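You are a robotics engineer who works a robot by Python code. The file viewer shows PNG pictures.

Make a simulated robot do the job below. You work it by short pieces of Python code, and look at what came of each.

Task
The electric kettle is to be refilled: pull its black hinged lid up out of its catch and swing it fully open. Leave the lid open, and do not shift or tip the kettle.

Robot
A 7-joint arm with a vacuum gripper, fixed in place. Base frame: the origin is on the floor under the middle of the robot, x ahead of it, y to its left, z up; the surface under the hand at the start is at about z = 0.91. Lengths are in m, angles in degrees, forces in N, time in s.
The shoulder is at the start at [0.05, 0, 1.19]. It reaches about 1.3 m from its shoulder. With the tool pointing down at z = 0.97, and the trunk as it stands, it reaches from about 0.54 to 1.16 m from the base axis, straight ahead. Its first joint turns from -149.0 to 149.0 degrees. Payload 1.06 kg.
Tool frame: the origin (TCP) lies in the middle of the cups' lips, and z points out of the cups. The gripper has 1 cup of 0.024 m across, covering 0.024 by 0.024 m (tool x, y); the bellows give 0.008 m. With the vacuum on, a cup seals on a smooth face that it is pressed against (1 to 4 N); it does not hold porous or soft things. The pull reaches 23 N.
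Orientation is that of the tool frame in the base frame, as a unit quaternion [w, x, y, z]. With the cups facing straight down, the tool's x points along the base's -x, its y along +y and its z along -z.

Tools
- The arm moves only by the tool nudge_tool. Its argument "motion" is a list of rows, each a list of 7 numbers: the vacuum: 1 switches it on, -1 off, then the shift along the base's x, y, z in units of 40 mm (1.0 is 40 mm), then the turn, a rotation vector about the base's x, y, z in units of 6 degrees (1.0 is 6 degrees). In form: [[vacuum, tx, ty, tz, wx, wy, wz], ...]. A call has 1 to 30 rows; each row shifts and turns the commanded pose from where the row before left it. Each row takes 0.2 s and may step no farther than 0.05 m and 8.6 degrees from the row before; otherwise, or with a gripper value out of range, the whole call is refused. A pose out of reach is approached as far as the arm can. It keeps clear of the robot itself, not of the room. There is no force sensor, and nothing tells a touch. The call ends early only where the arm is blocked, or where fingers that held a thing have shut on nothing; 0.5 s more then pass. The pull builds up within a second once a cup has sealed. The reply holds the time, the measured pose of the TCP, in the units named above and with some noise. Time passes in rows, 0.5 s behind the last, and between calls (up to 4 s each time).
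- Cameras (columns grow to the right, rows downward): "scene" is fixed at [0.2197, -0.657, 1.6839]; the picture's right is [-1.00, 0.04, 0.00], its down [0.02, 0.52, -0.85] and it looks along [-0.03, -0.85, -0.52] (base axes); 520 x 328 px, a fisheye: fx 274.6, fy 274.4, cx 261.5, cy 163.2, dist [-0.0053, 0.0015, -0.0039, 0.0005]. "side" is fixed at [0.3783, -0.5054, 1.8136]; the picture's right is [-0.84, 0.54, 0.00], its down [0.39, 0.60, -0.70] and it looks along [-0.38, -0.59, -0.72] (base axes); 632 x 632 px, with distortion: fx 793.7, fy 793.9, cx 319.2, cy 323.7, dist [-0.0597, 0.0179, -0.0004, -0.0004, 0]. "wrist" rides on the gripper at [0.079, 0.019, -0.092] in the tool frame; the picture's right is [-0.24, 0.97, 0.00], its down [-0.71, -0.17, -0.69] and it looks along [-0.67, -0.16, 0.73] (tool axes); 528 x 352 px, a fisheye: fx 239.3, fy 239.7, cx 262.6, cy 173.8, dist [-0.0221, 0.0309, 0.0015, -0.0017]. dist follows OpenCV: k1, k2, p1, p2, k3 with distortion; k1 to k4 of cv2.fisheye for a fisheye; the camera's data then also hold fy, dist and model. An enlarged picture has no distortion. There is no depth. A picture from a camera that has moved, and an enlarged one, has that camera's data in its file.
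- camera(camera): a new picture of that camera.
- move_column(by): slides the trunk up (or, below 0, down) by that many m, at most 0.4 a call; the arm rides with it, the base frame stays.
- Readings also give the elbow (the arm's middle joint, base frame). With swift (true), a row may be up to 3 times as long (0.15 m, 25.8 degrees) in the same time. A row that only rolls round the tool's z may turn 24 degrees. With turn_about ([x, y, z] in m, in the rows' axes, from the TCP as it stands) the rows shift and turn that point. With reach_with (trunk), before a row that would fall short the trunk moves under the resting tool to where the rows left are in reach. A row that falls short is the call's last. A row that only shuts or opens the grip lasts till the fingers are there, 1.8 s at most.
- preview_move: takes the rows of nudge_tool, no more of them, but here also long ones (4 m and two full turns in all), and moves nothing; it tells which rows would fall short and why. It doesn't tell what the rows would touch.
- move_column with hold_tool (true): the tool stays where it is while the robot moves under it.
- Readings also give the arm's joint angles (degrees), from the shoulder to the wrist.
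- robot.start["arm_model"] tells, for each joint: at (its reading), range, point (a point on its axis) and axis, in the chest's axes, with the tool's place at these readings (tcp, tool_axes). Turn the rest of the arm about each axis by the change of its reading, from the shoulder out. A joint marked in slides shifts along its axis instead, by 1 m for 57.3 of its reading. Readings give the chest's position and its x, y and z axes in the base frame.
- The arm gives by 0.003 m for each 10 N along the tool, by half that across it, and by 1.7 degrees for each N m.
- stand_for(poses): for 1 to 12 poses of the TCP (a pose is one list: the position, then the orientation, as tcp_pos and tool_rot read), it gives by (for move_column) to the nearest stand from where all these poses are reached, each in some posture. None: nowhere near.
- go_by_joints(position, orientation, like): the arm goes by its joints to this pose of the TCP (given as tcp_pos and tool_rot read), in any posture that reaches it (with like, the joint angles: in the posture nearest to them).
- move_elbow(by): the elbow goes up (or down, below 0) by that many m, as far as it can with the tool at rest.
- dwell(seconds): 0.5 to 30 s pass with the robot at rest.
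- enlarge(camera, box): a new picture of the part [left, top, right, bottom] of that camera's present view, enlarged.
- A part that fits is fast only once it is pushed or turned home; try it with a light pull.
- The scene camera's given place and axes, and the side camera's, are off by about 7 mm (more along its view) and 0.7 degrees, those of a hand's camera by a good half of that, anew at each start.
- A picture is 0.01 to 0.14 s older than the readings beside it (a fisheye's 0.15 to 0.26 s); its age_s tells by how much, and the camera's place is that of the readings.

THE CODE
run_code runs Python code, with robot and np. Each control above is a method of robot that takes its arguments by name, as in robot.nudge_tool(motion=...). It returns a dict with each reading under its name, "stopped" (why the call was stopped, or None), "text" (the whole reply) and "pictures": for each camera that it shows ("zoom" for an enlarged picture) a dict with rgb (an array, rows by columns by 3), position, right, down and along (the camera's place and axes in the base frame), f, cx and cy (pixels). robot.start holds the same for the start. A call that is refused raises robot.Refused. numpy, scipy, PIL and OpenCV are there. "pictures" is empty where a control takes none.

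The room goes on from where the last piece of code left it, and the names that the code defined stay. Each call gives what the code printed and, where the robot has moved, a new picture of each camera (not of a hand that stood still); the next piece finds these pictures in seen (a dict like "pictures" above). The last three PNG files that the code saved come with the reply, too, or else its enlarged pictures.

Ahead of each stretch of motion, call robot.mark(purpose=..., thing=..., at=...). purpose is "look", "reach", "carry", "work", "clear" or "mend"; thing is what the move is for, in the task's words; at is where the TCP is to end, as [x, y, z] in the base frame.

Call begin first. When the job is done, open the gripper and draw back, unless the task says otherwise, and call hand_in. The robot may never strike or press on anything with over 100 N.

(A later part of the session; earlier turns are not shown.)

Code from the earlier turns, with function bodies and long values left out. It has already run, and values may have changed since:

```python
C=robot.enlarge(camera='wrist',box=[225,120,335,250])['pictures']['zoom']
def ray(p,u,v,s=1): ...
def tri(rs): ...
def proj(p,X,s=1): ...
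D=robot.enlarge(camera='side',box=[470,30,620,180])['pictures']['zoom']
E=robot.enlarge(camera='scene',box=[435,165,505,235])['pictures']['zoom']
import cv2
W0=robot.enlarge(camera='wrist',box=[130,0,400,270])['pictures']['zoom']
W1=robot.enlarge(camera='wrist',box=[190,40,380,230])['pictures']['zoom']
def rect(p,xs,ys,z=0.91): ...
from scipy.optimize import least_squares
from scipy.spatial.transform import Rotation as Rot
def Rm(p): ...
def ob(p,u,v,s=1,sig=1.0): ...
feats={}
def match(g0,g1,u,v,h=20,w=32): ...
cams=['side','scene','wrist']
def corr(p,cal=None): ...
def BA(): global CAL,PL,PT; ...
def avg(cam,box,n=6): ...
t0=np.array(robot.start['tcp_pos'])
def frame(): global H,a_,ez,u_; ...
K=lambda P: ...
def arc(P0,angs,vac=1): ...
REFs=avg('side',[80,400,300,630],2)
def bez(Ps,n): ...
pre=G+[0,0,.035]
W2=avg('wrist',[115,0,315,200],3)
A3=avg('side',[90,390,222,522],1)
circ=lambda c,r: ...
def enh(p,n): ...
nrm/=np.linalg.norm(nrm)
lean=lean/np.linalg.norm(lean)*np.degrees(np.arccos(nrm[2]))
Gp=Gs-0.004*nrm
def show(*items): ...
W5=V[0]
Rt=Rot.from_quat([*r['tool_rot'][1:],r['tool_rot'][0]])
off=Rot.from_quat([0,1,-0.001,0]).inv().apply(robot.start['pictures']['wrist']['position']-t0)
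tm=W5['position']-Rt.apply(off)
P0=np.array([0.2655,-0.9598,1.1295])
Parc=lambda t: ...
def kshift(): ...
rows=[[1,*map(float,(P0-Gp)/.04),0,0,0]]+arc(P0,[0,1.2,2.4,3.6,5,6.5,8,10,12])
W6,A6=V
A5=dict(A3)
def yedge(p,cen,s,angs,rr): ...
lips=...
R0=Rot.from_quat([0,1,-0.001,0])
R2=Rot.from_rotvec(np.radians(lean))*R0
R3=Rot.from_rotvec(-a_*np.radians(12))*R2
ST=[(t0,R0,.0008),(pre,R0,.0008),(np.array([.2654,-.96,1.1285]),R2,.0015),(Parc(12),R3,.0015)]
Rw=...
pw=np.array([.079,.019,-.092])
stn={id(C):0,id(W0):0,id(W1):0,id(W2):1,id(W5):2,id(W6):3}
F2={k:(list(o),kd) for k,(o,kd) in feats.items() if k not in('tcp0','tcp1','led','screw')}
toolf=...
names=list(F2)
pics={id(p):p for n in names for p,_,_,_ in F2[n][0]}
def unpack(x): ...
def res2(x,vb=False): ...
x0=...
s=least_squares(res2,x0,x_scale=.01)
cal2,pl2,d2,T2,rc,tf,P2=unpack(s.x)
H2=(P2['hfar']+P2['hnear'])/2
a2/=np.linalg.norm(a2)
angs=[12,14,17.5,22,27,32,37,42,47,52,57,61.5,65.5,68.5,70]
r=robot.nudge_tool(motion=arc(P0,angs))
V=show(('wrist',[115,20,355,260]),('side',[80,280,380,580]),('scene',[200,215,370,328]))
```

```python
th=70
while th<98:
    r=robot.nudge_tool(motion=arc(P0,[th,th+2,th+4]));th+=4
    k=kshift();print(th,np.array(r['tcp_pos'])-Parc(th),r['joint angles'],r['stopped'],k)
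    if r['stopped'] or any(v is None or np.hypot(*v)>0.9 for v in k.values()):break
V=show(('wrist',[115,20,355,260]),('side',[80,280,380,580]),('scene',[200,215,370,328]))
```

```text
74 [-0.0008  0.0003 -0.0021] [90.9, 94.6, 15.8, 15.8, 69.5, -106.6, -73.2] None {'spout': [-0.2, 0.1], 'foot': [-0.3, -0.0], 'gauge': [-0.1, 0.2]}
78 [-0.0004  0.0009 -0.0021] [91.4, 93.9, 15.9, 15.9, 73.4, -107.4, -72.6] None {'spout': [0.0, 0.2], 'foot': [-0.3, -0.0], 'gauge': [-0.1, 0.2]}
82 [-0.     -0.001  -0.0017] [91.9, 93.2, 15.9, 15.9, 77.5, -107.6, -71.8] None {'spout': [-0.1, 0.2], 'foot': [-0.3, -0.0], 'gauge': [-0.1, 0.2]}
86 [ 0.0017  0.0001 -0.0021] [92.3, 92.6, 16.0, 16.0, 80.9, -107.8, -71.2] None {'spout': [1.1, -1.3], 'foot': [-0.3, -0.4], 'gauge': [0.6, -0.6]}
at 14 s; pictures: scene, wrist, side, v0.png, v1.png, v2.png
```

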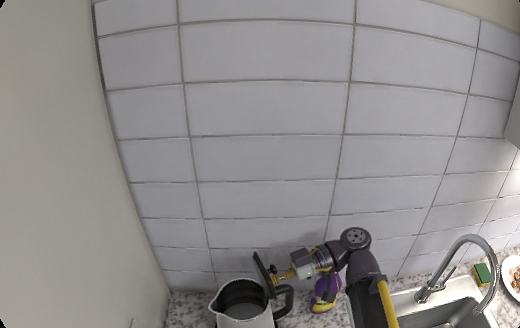

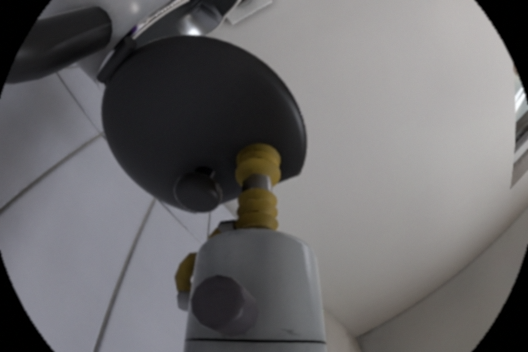

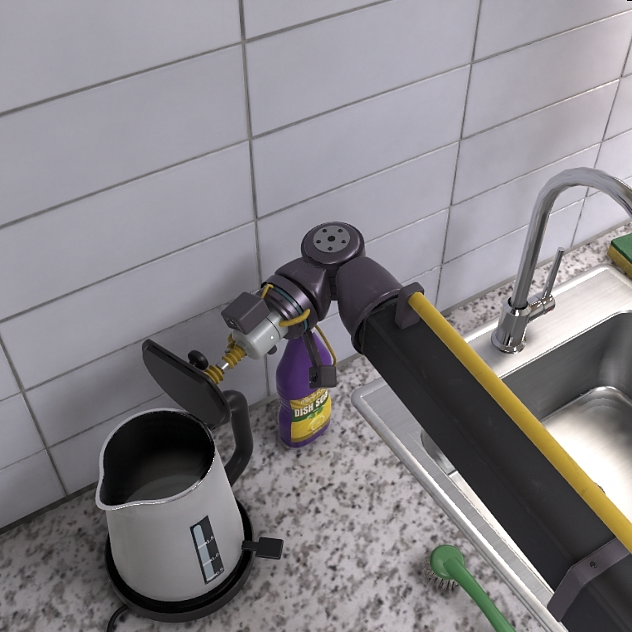

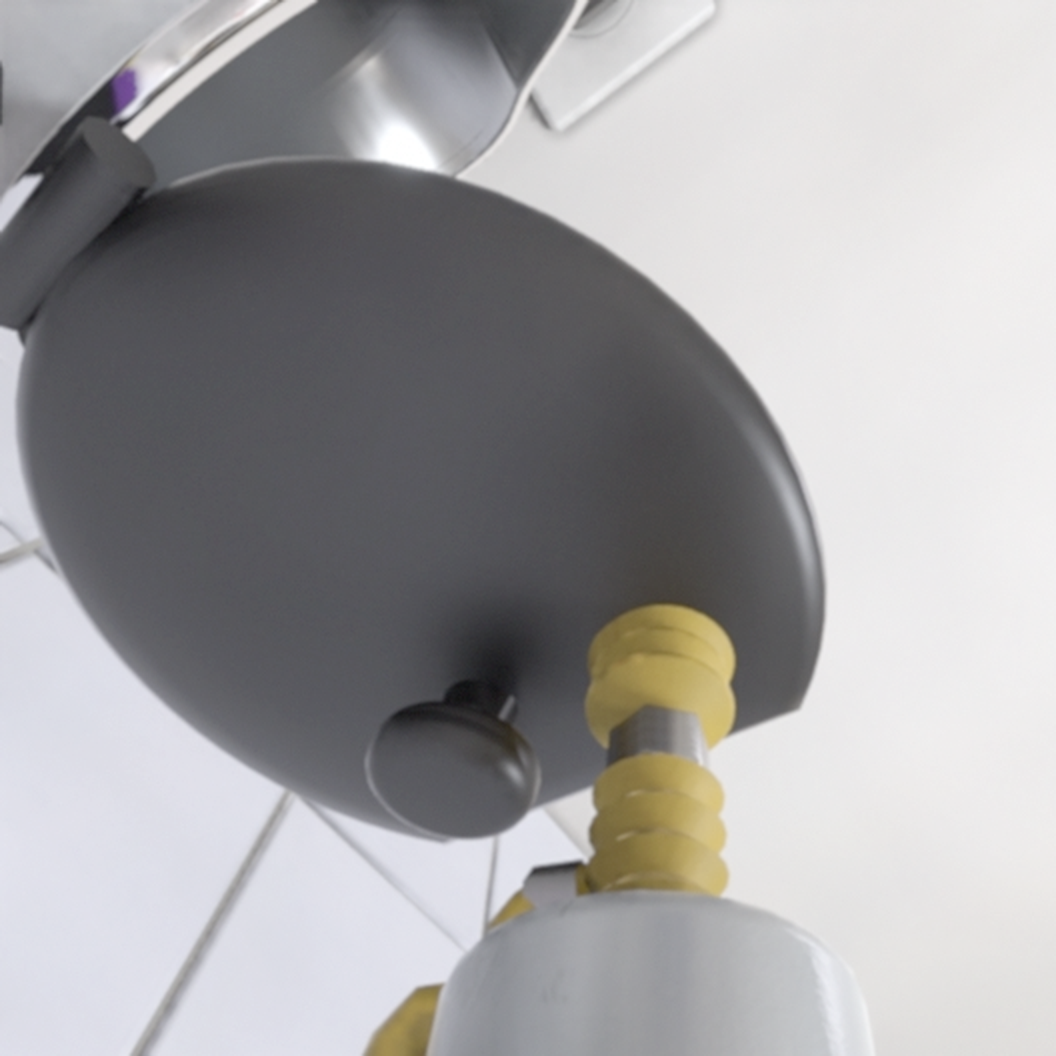

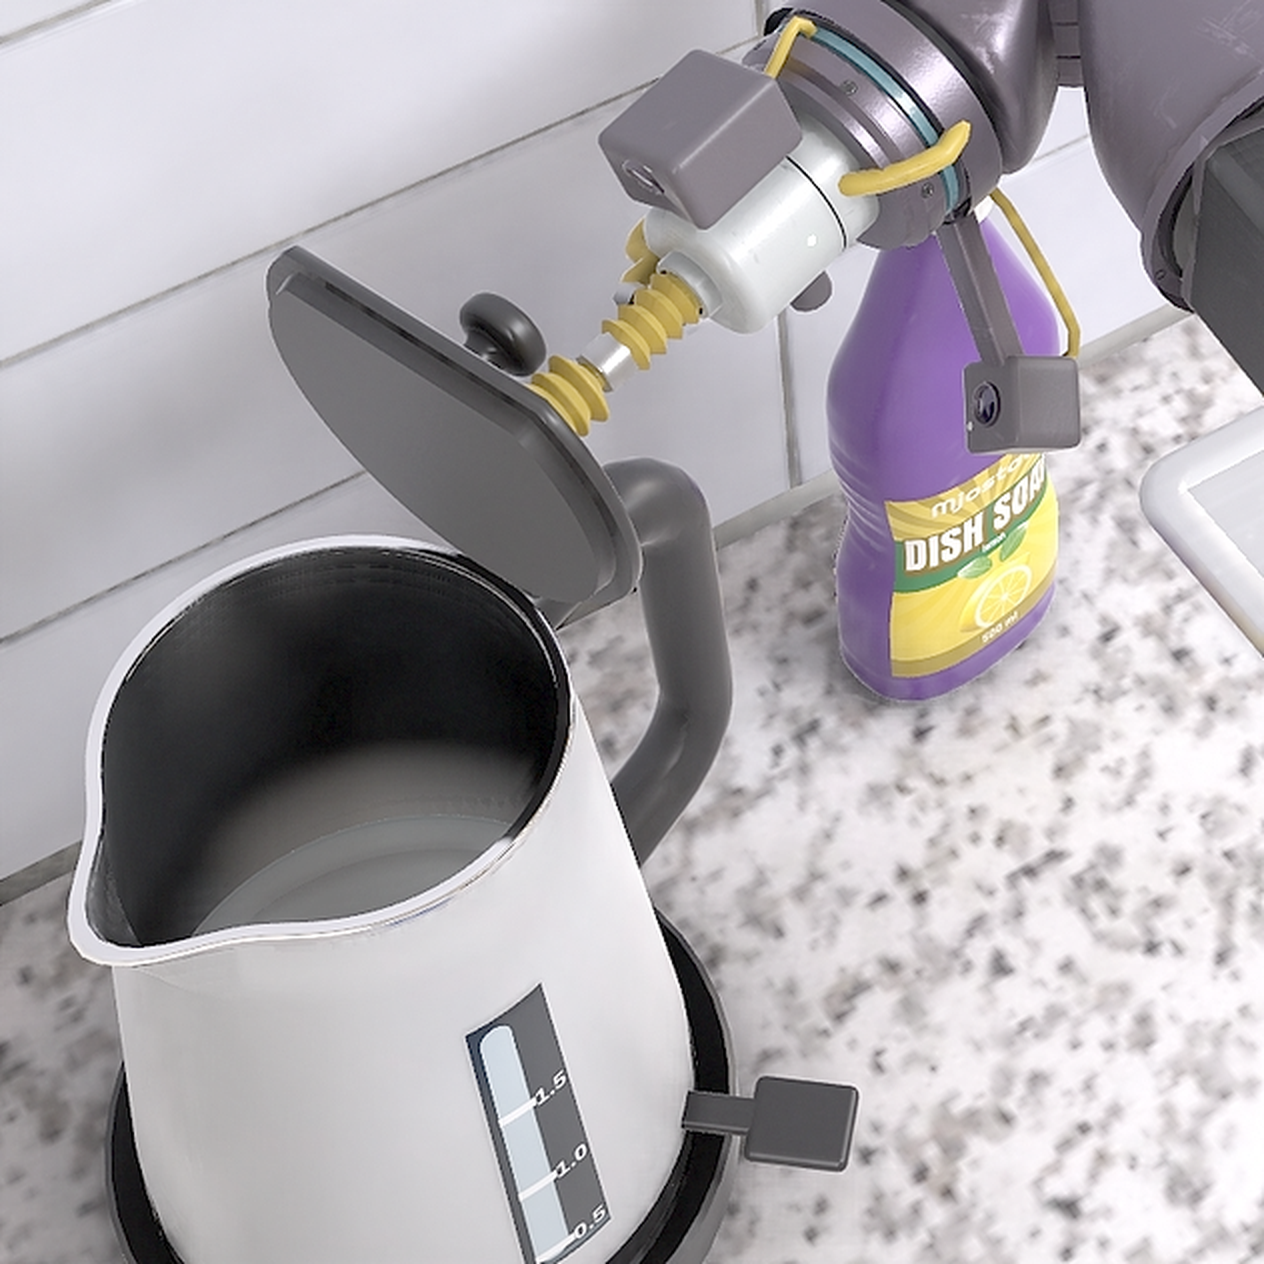

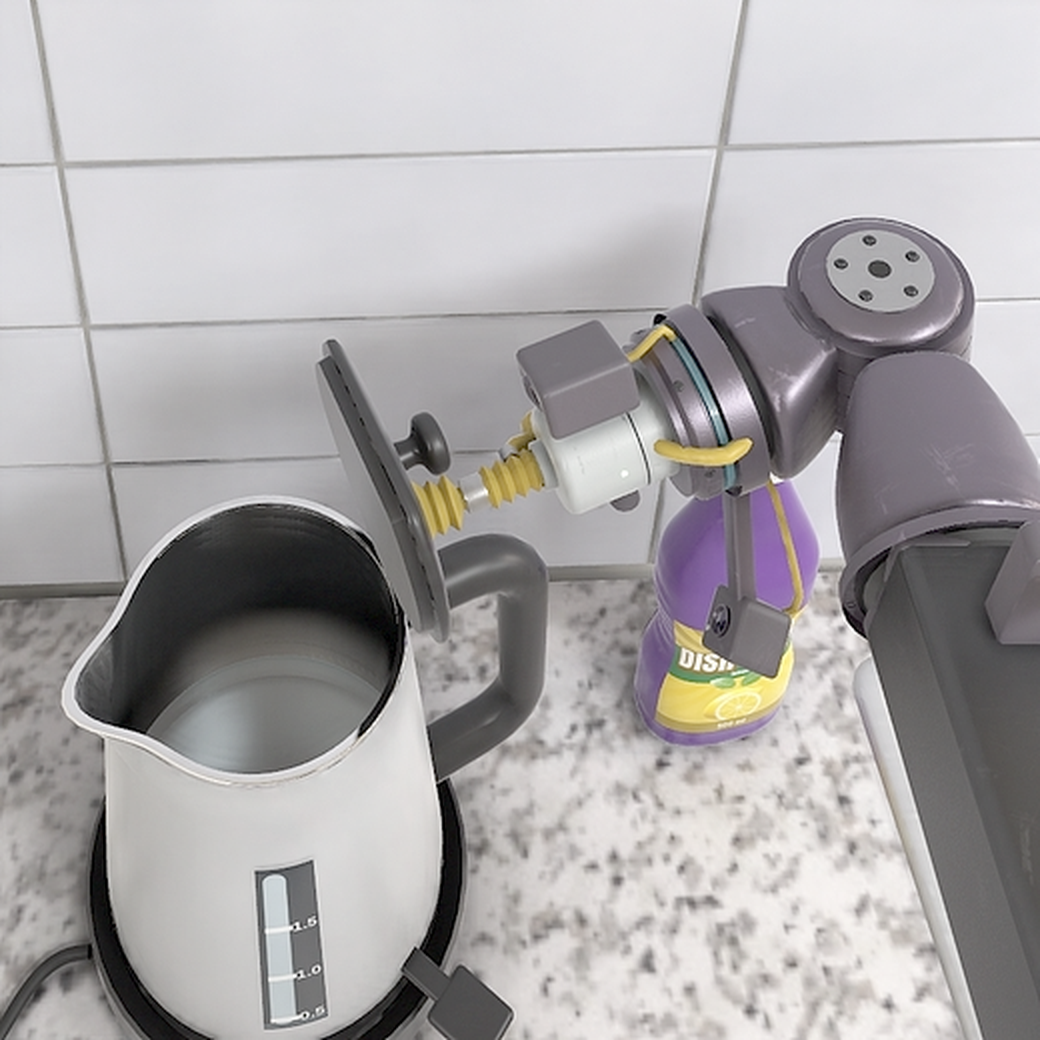

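```python
Pend=Parc(84.5)+np.array([-.055,.05,.10])
robot.mark(purpose='clear',thing='kettle lid',at=[float(x) for x in Pend])
r=robot.nudge_tool(motion=arc(P0,[86,84.5])+[[-1,0,0,0,0,0,0]]*2);print(r['text']);print(kshift())
V=show(('wrist',[115,20,355,260]),('side',[80,280,380,580]))
```

```text
clock: 15.1
tcp_pos: [0.195, -0.9853, 1.2055]
tool_rot: [0.61, 0.022, 0.769, 0.19]
joint angles: [92.1, 92.8, 16.0, 16.0, 79.8, -108.1, -71.5]
elbow: [0.0157, -0.9402, 1.2379]
joints allow a turn about the tool's z of: [240.0, -100.0]
trunk travel left (down, up): [-0.685, 0.025]
chest position: [-0.0001, -0.0006, 1.1906]
chest axes: [[1.0, -0.0004, 0.0], [0.0004, 1.0, 0.0002], [0.0, -0.0002, 1.0]]
{'spout': [0.2, 0.5], 'foot': [-0.5, 0.1], 'gauge': [0.3, 0.2]}
at 15 s; pictures: scene, wrist, side, v0.png, v1.png
```

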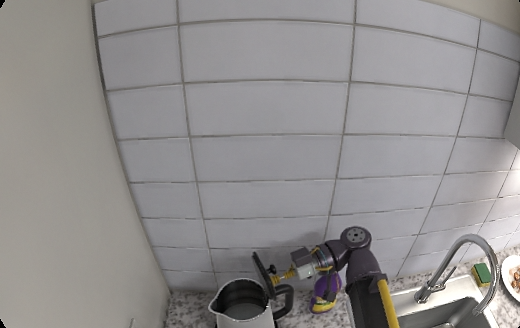

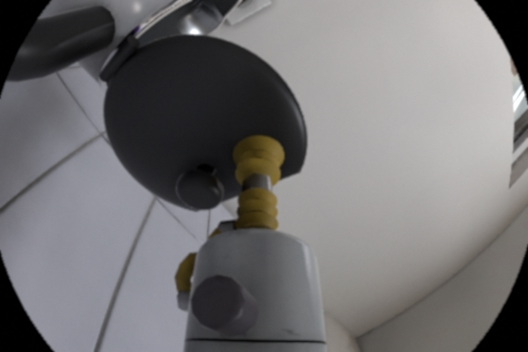

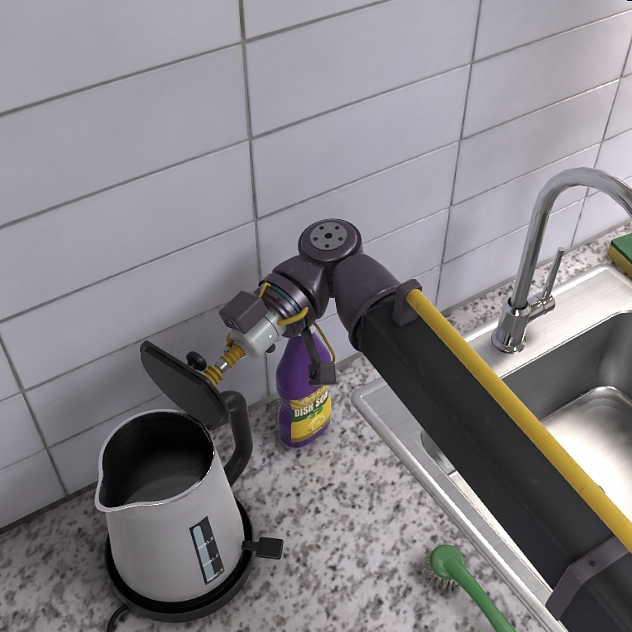

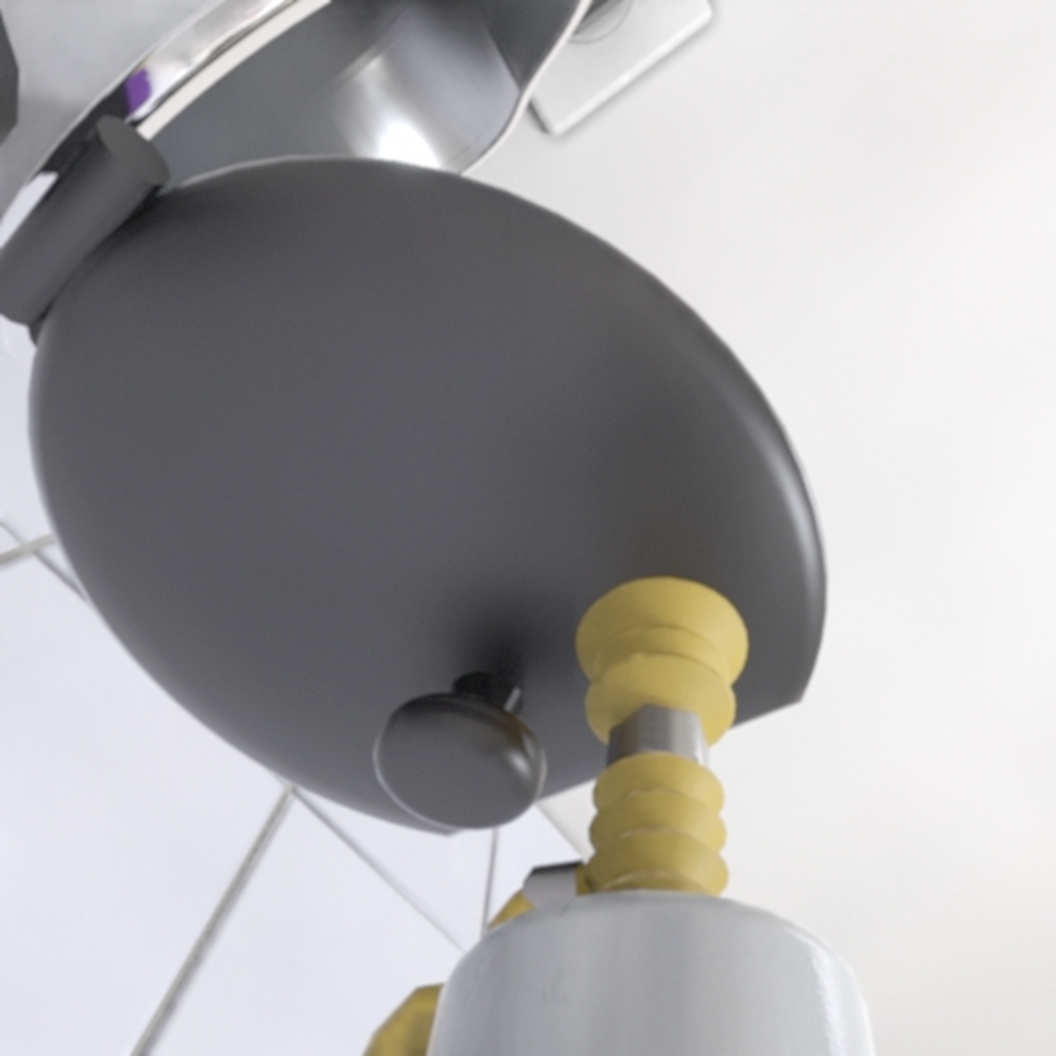

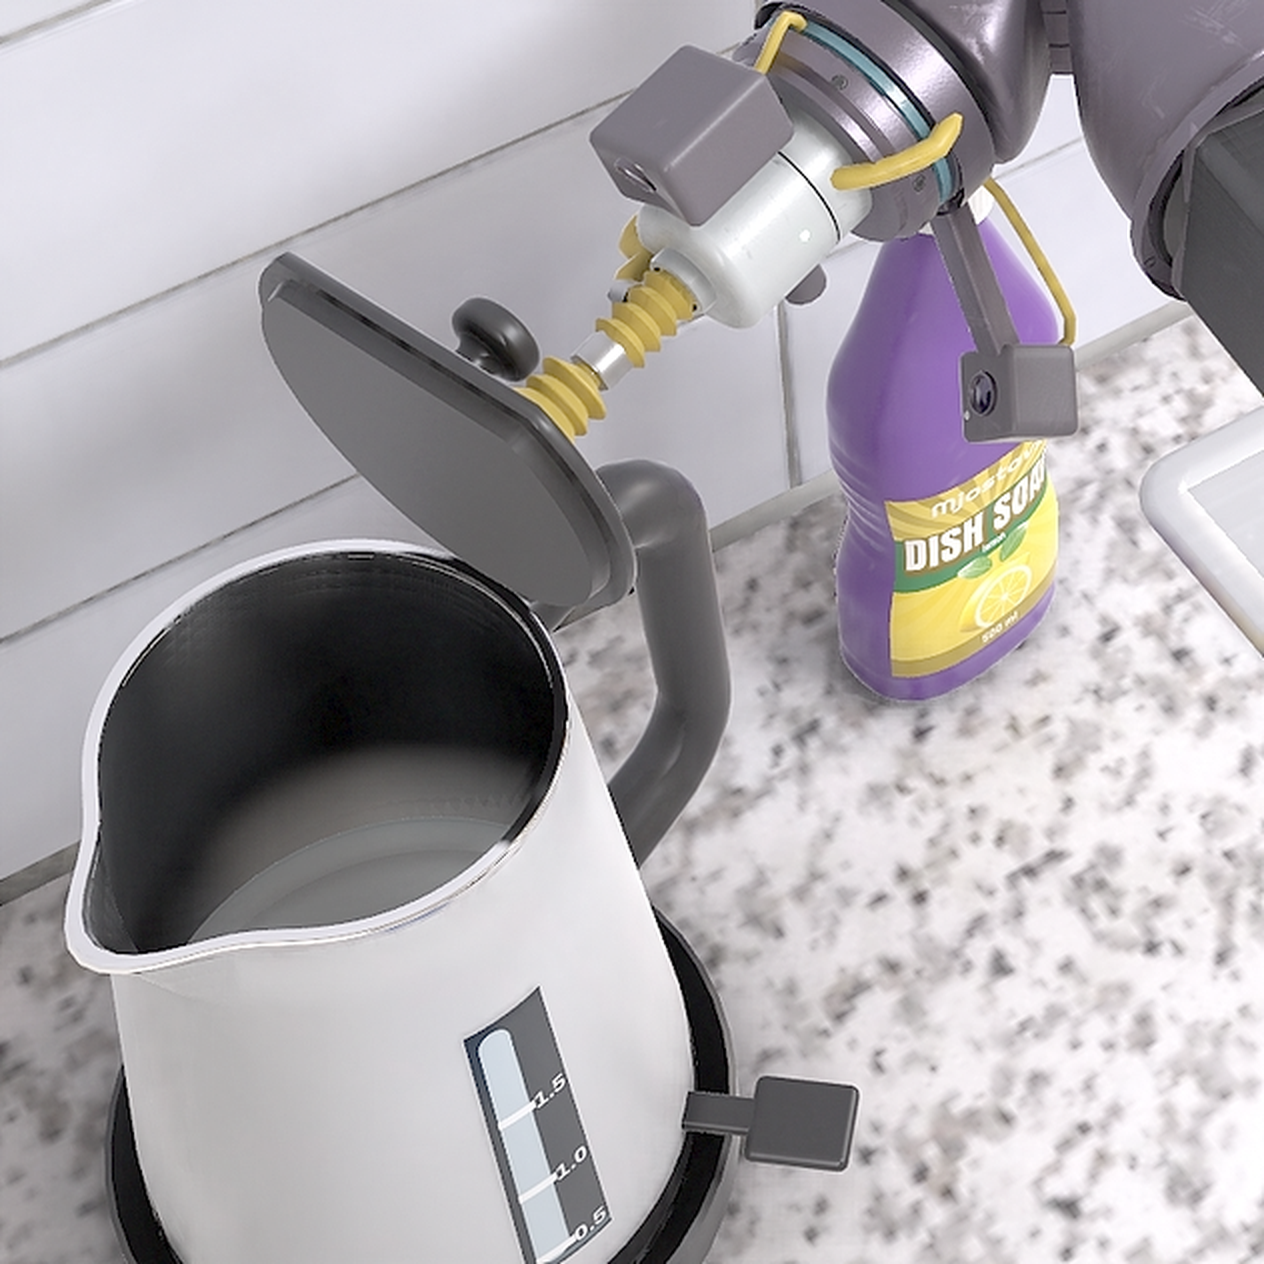

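```python
Vrel=V[1]
Pc=Parc(84.5);back=Rot.from_rotvec(-a_*np.radians(84.5)).apply(nrm)
path,_=bez([Pc,Pc+back*.045,Pend-[0,.03,.055],Pend],8)
rows=[[-1,*map(float,d/.04),0,0,0] for d in np.diff(path,axis=0)]
pv=robot.preview_move(motion=rows)['text'];print(pv)
if 'every row' in pv:
    r=robot.nudge_tool(motion=rows);print(r['text']);print(kshift())
V=show(('side',[80,280,380,580]),('scene',[200,215,370,328]))
for t in(80,82,84):print(t,[proj(corr(p),H+Rot.from_rotvec(-a_*np.radians(t)).apply(PT['cfar']-H),2).round() for p in V])
g0,g1=[cv2.cvtColor(q['rgb'],cv2.COLOR_RGB2GRAY).astype('float32') for q in(Vrel,V[0])]
print('lid corner since release (px)',np.array(match(g0,g1,143,135))-[143,135])
```

```text
every row is in reach
clock: 17.1
tcp_pos: [0.1378, -0.9369, 1.3055]
tool_rot: [0.61, 0.022, 0.769, 0.19]
joint angles: [95.5, 98.7, 15.0, 15.0, 82.0, -112.4, -66.0]
elbow: [-0.0371, -0.8883, 1.3253]
joints allow a turn about the tool's z of: [20.0, -100.0]
trunk travel left (down, up): [-0.685, 0.025]
chest position: [-0.0002, -0.0006, 1.1906]
chest axes: [[1.0, 0.0, 0.0001], [0.0, 1.0, 0.0002], [-0.0001, -0.0002, 1.0]]
{'spout': [0.2, 0.5], 'foot': [0.4, 0.4], 'gauge': [0.3, 0.2]}
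80 [array([269., 269.]), array([318., 346.])]
82 [array([280., 258.]), array([326., 342.])]
84 [array([290., 248.]), array([335., 339.])]
lid corner since release (px) [0.0258 0.0386]
at 17 s; pictures: scene, wrist, side, v0.png, v1.png
```

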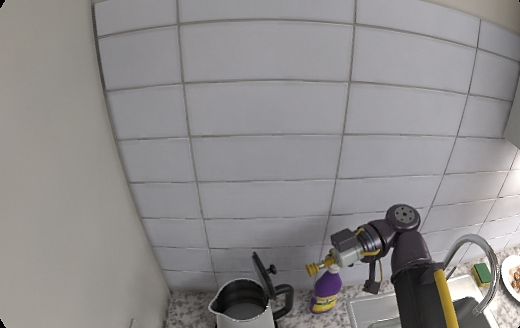

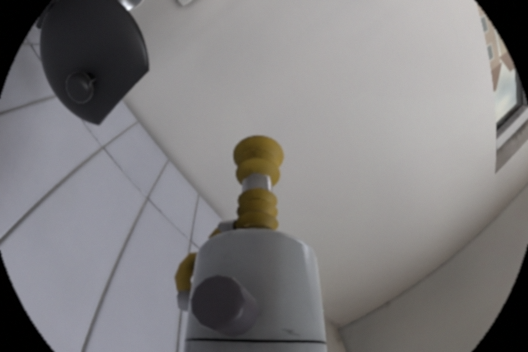

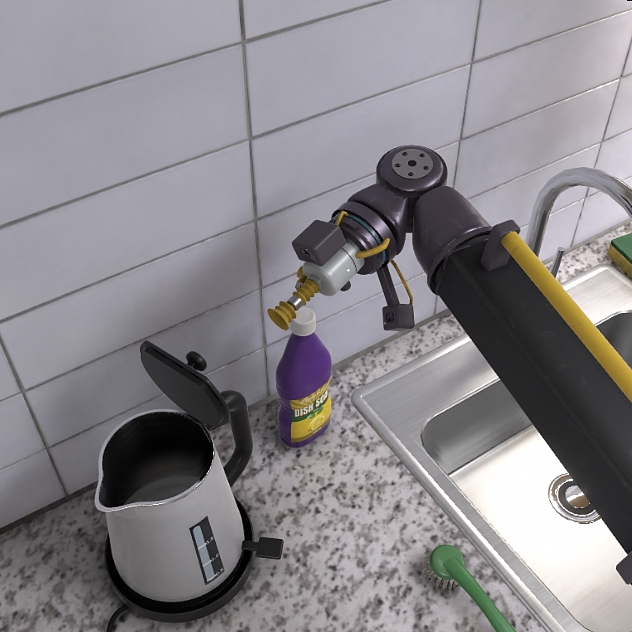

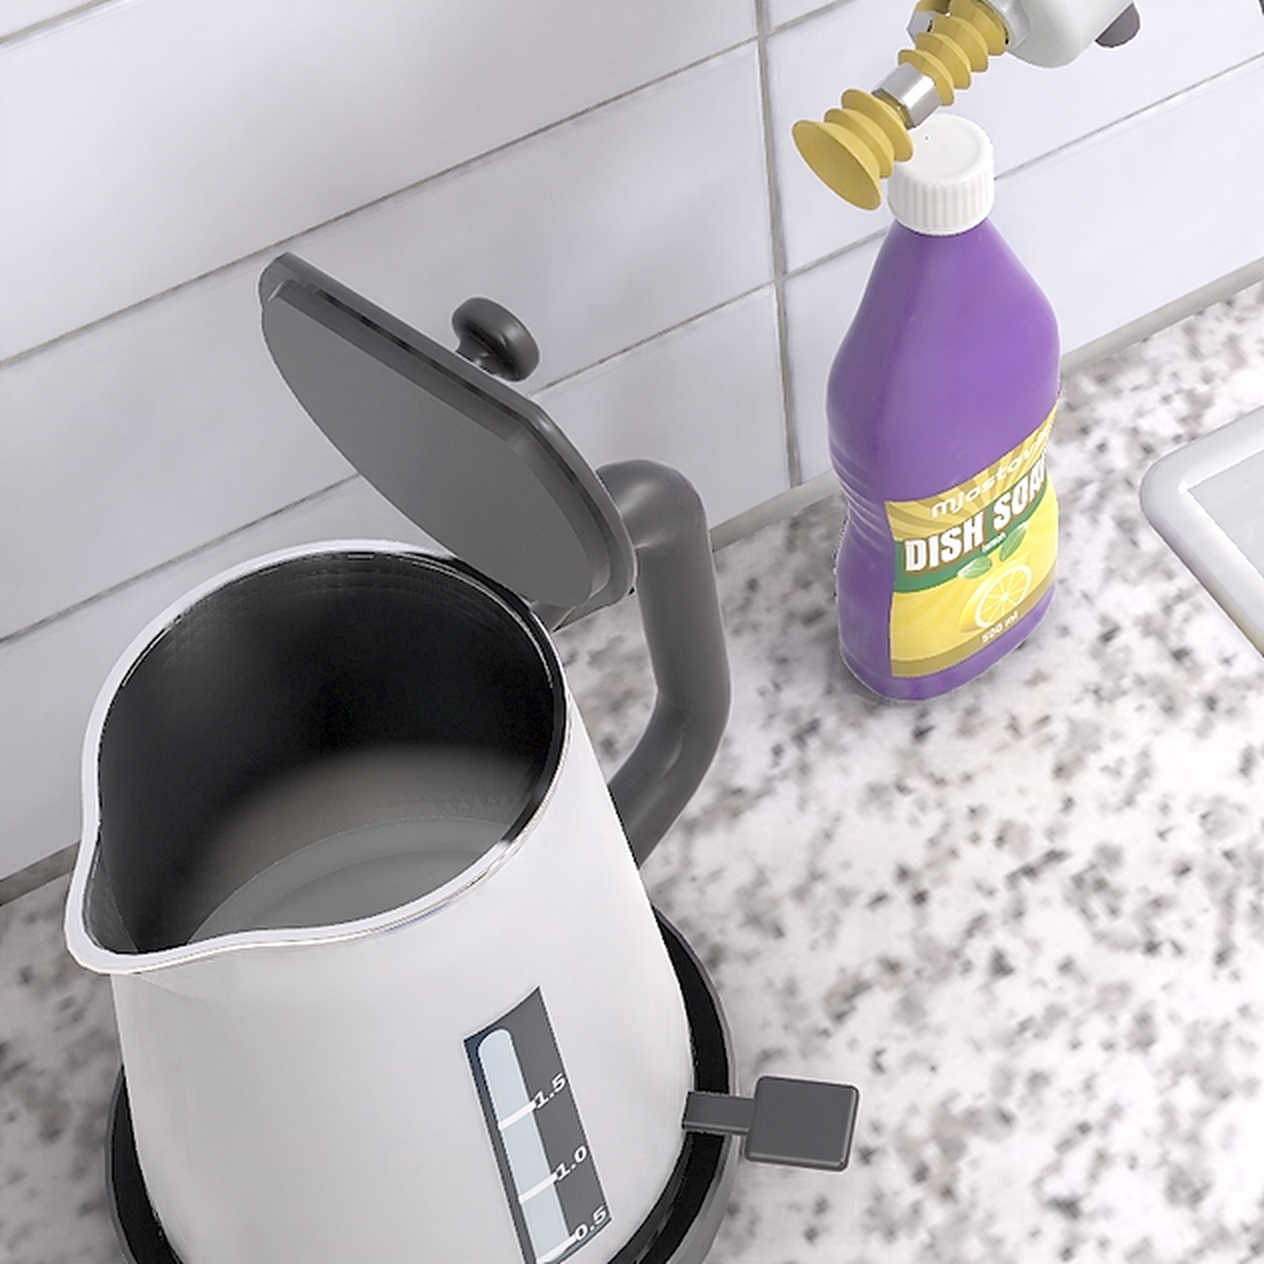

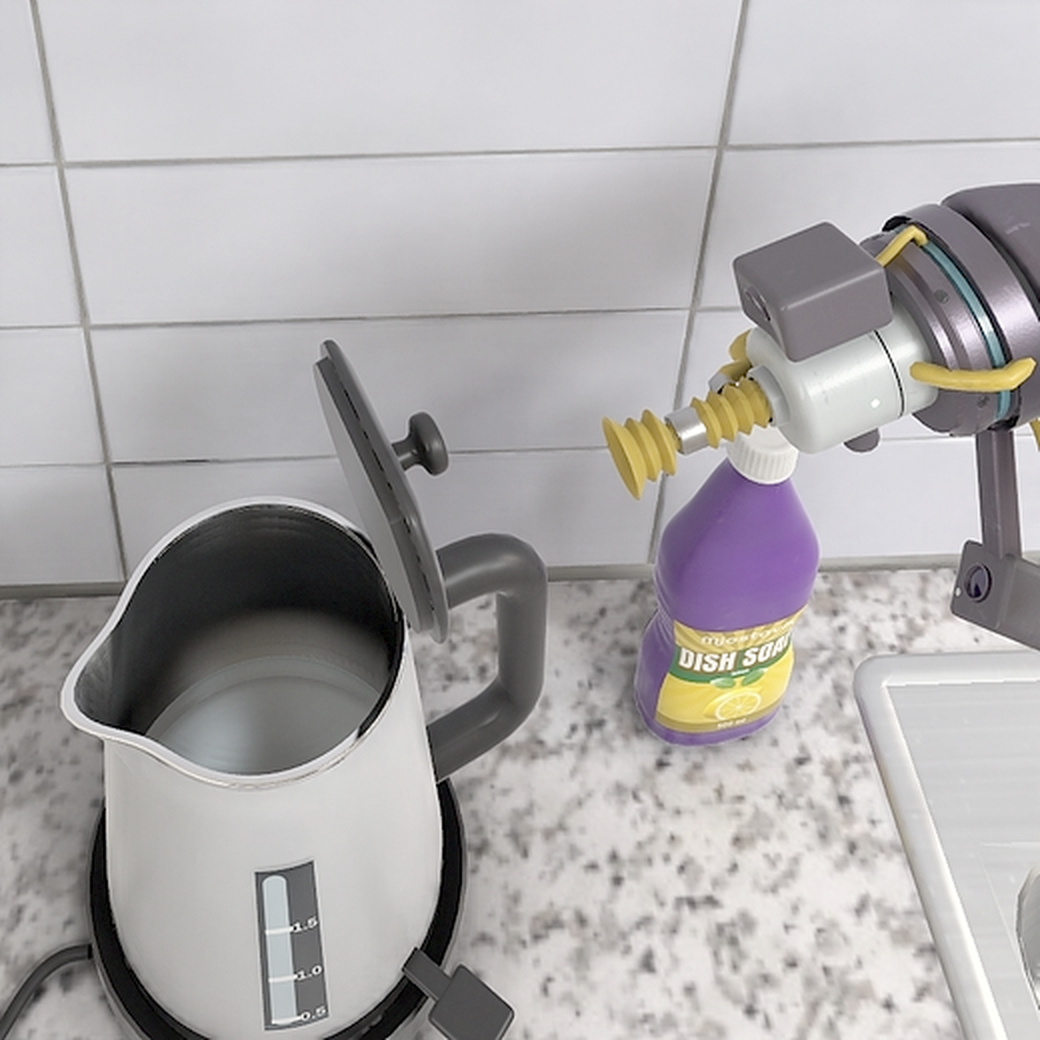

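Request:
hand_in()

```text
Handed in.
```

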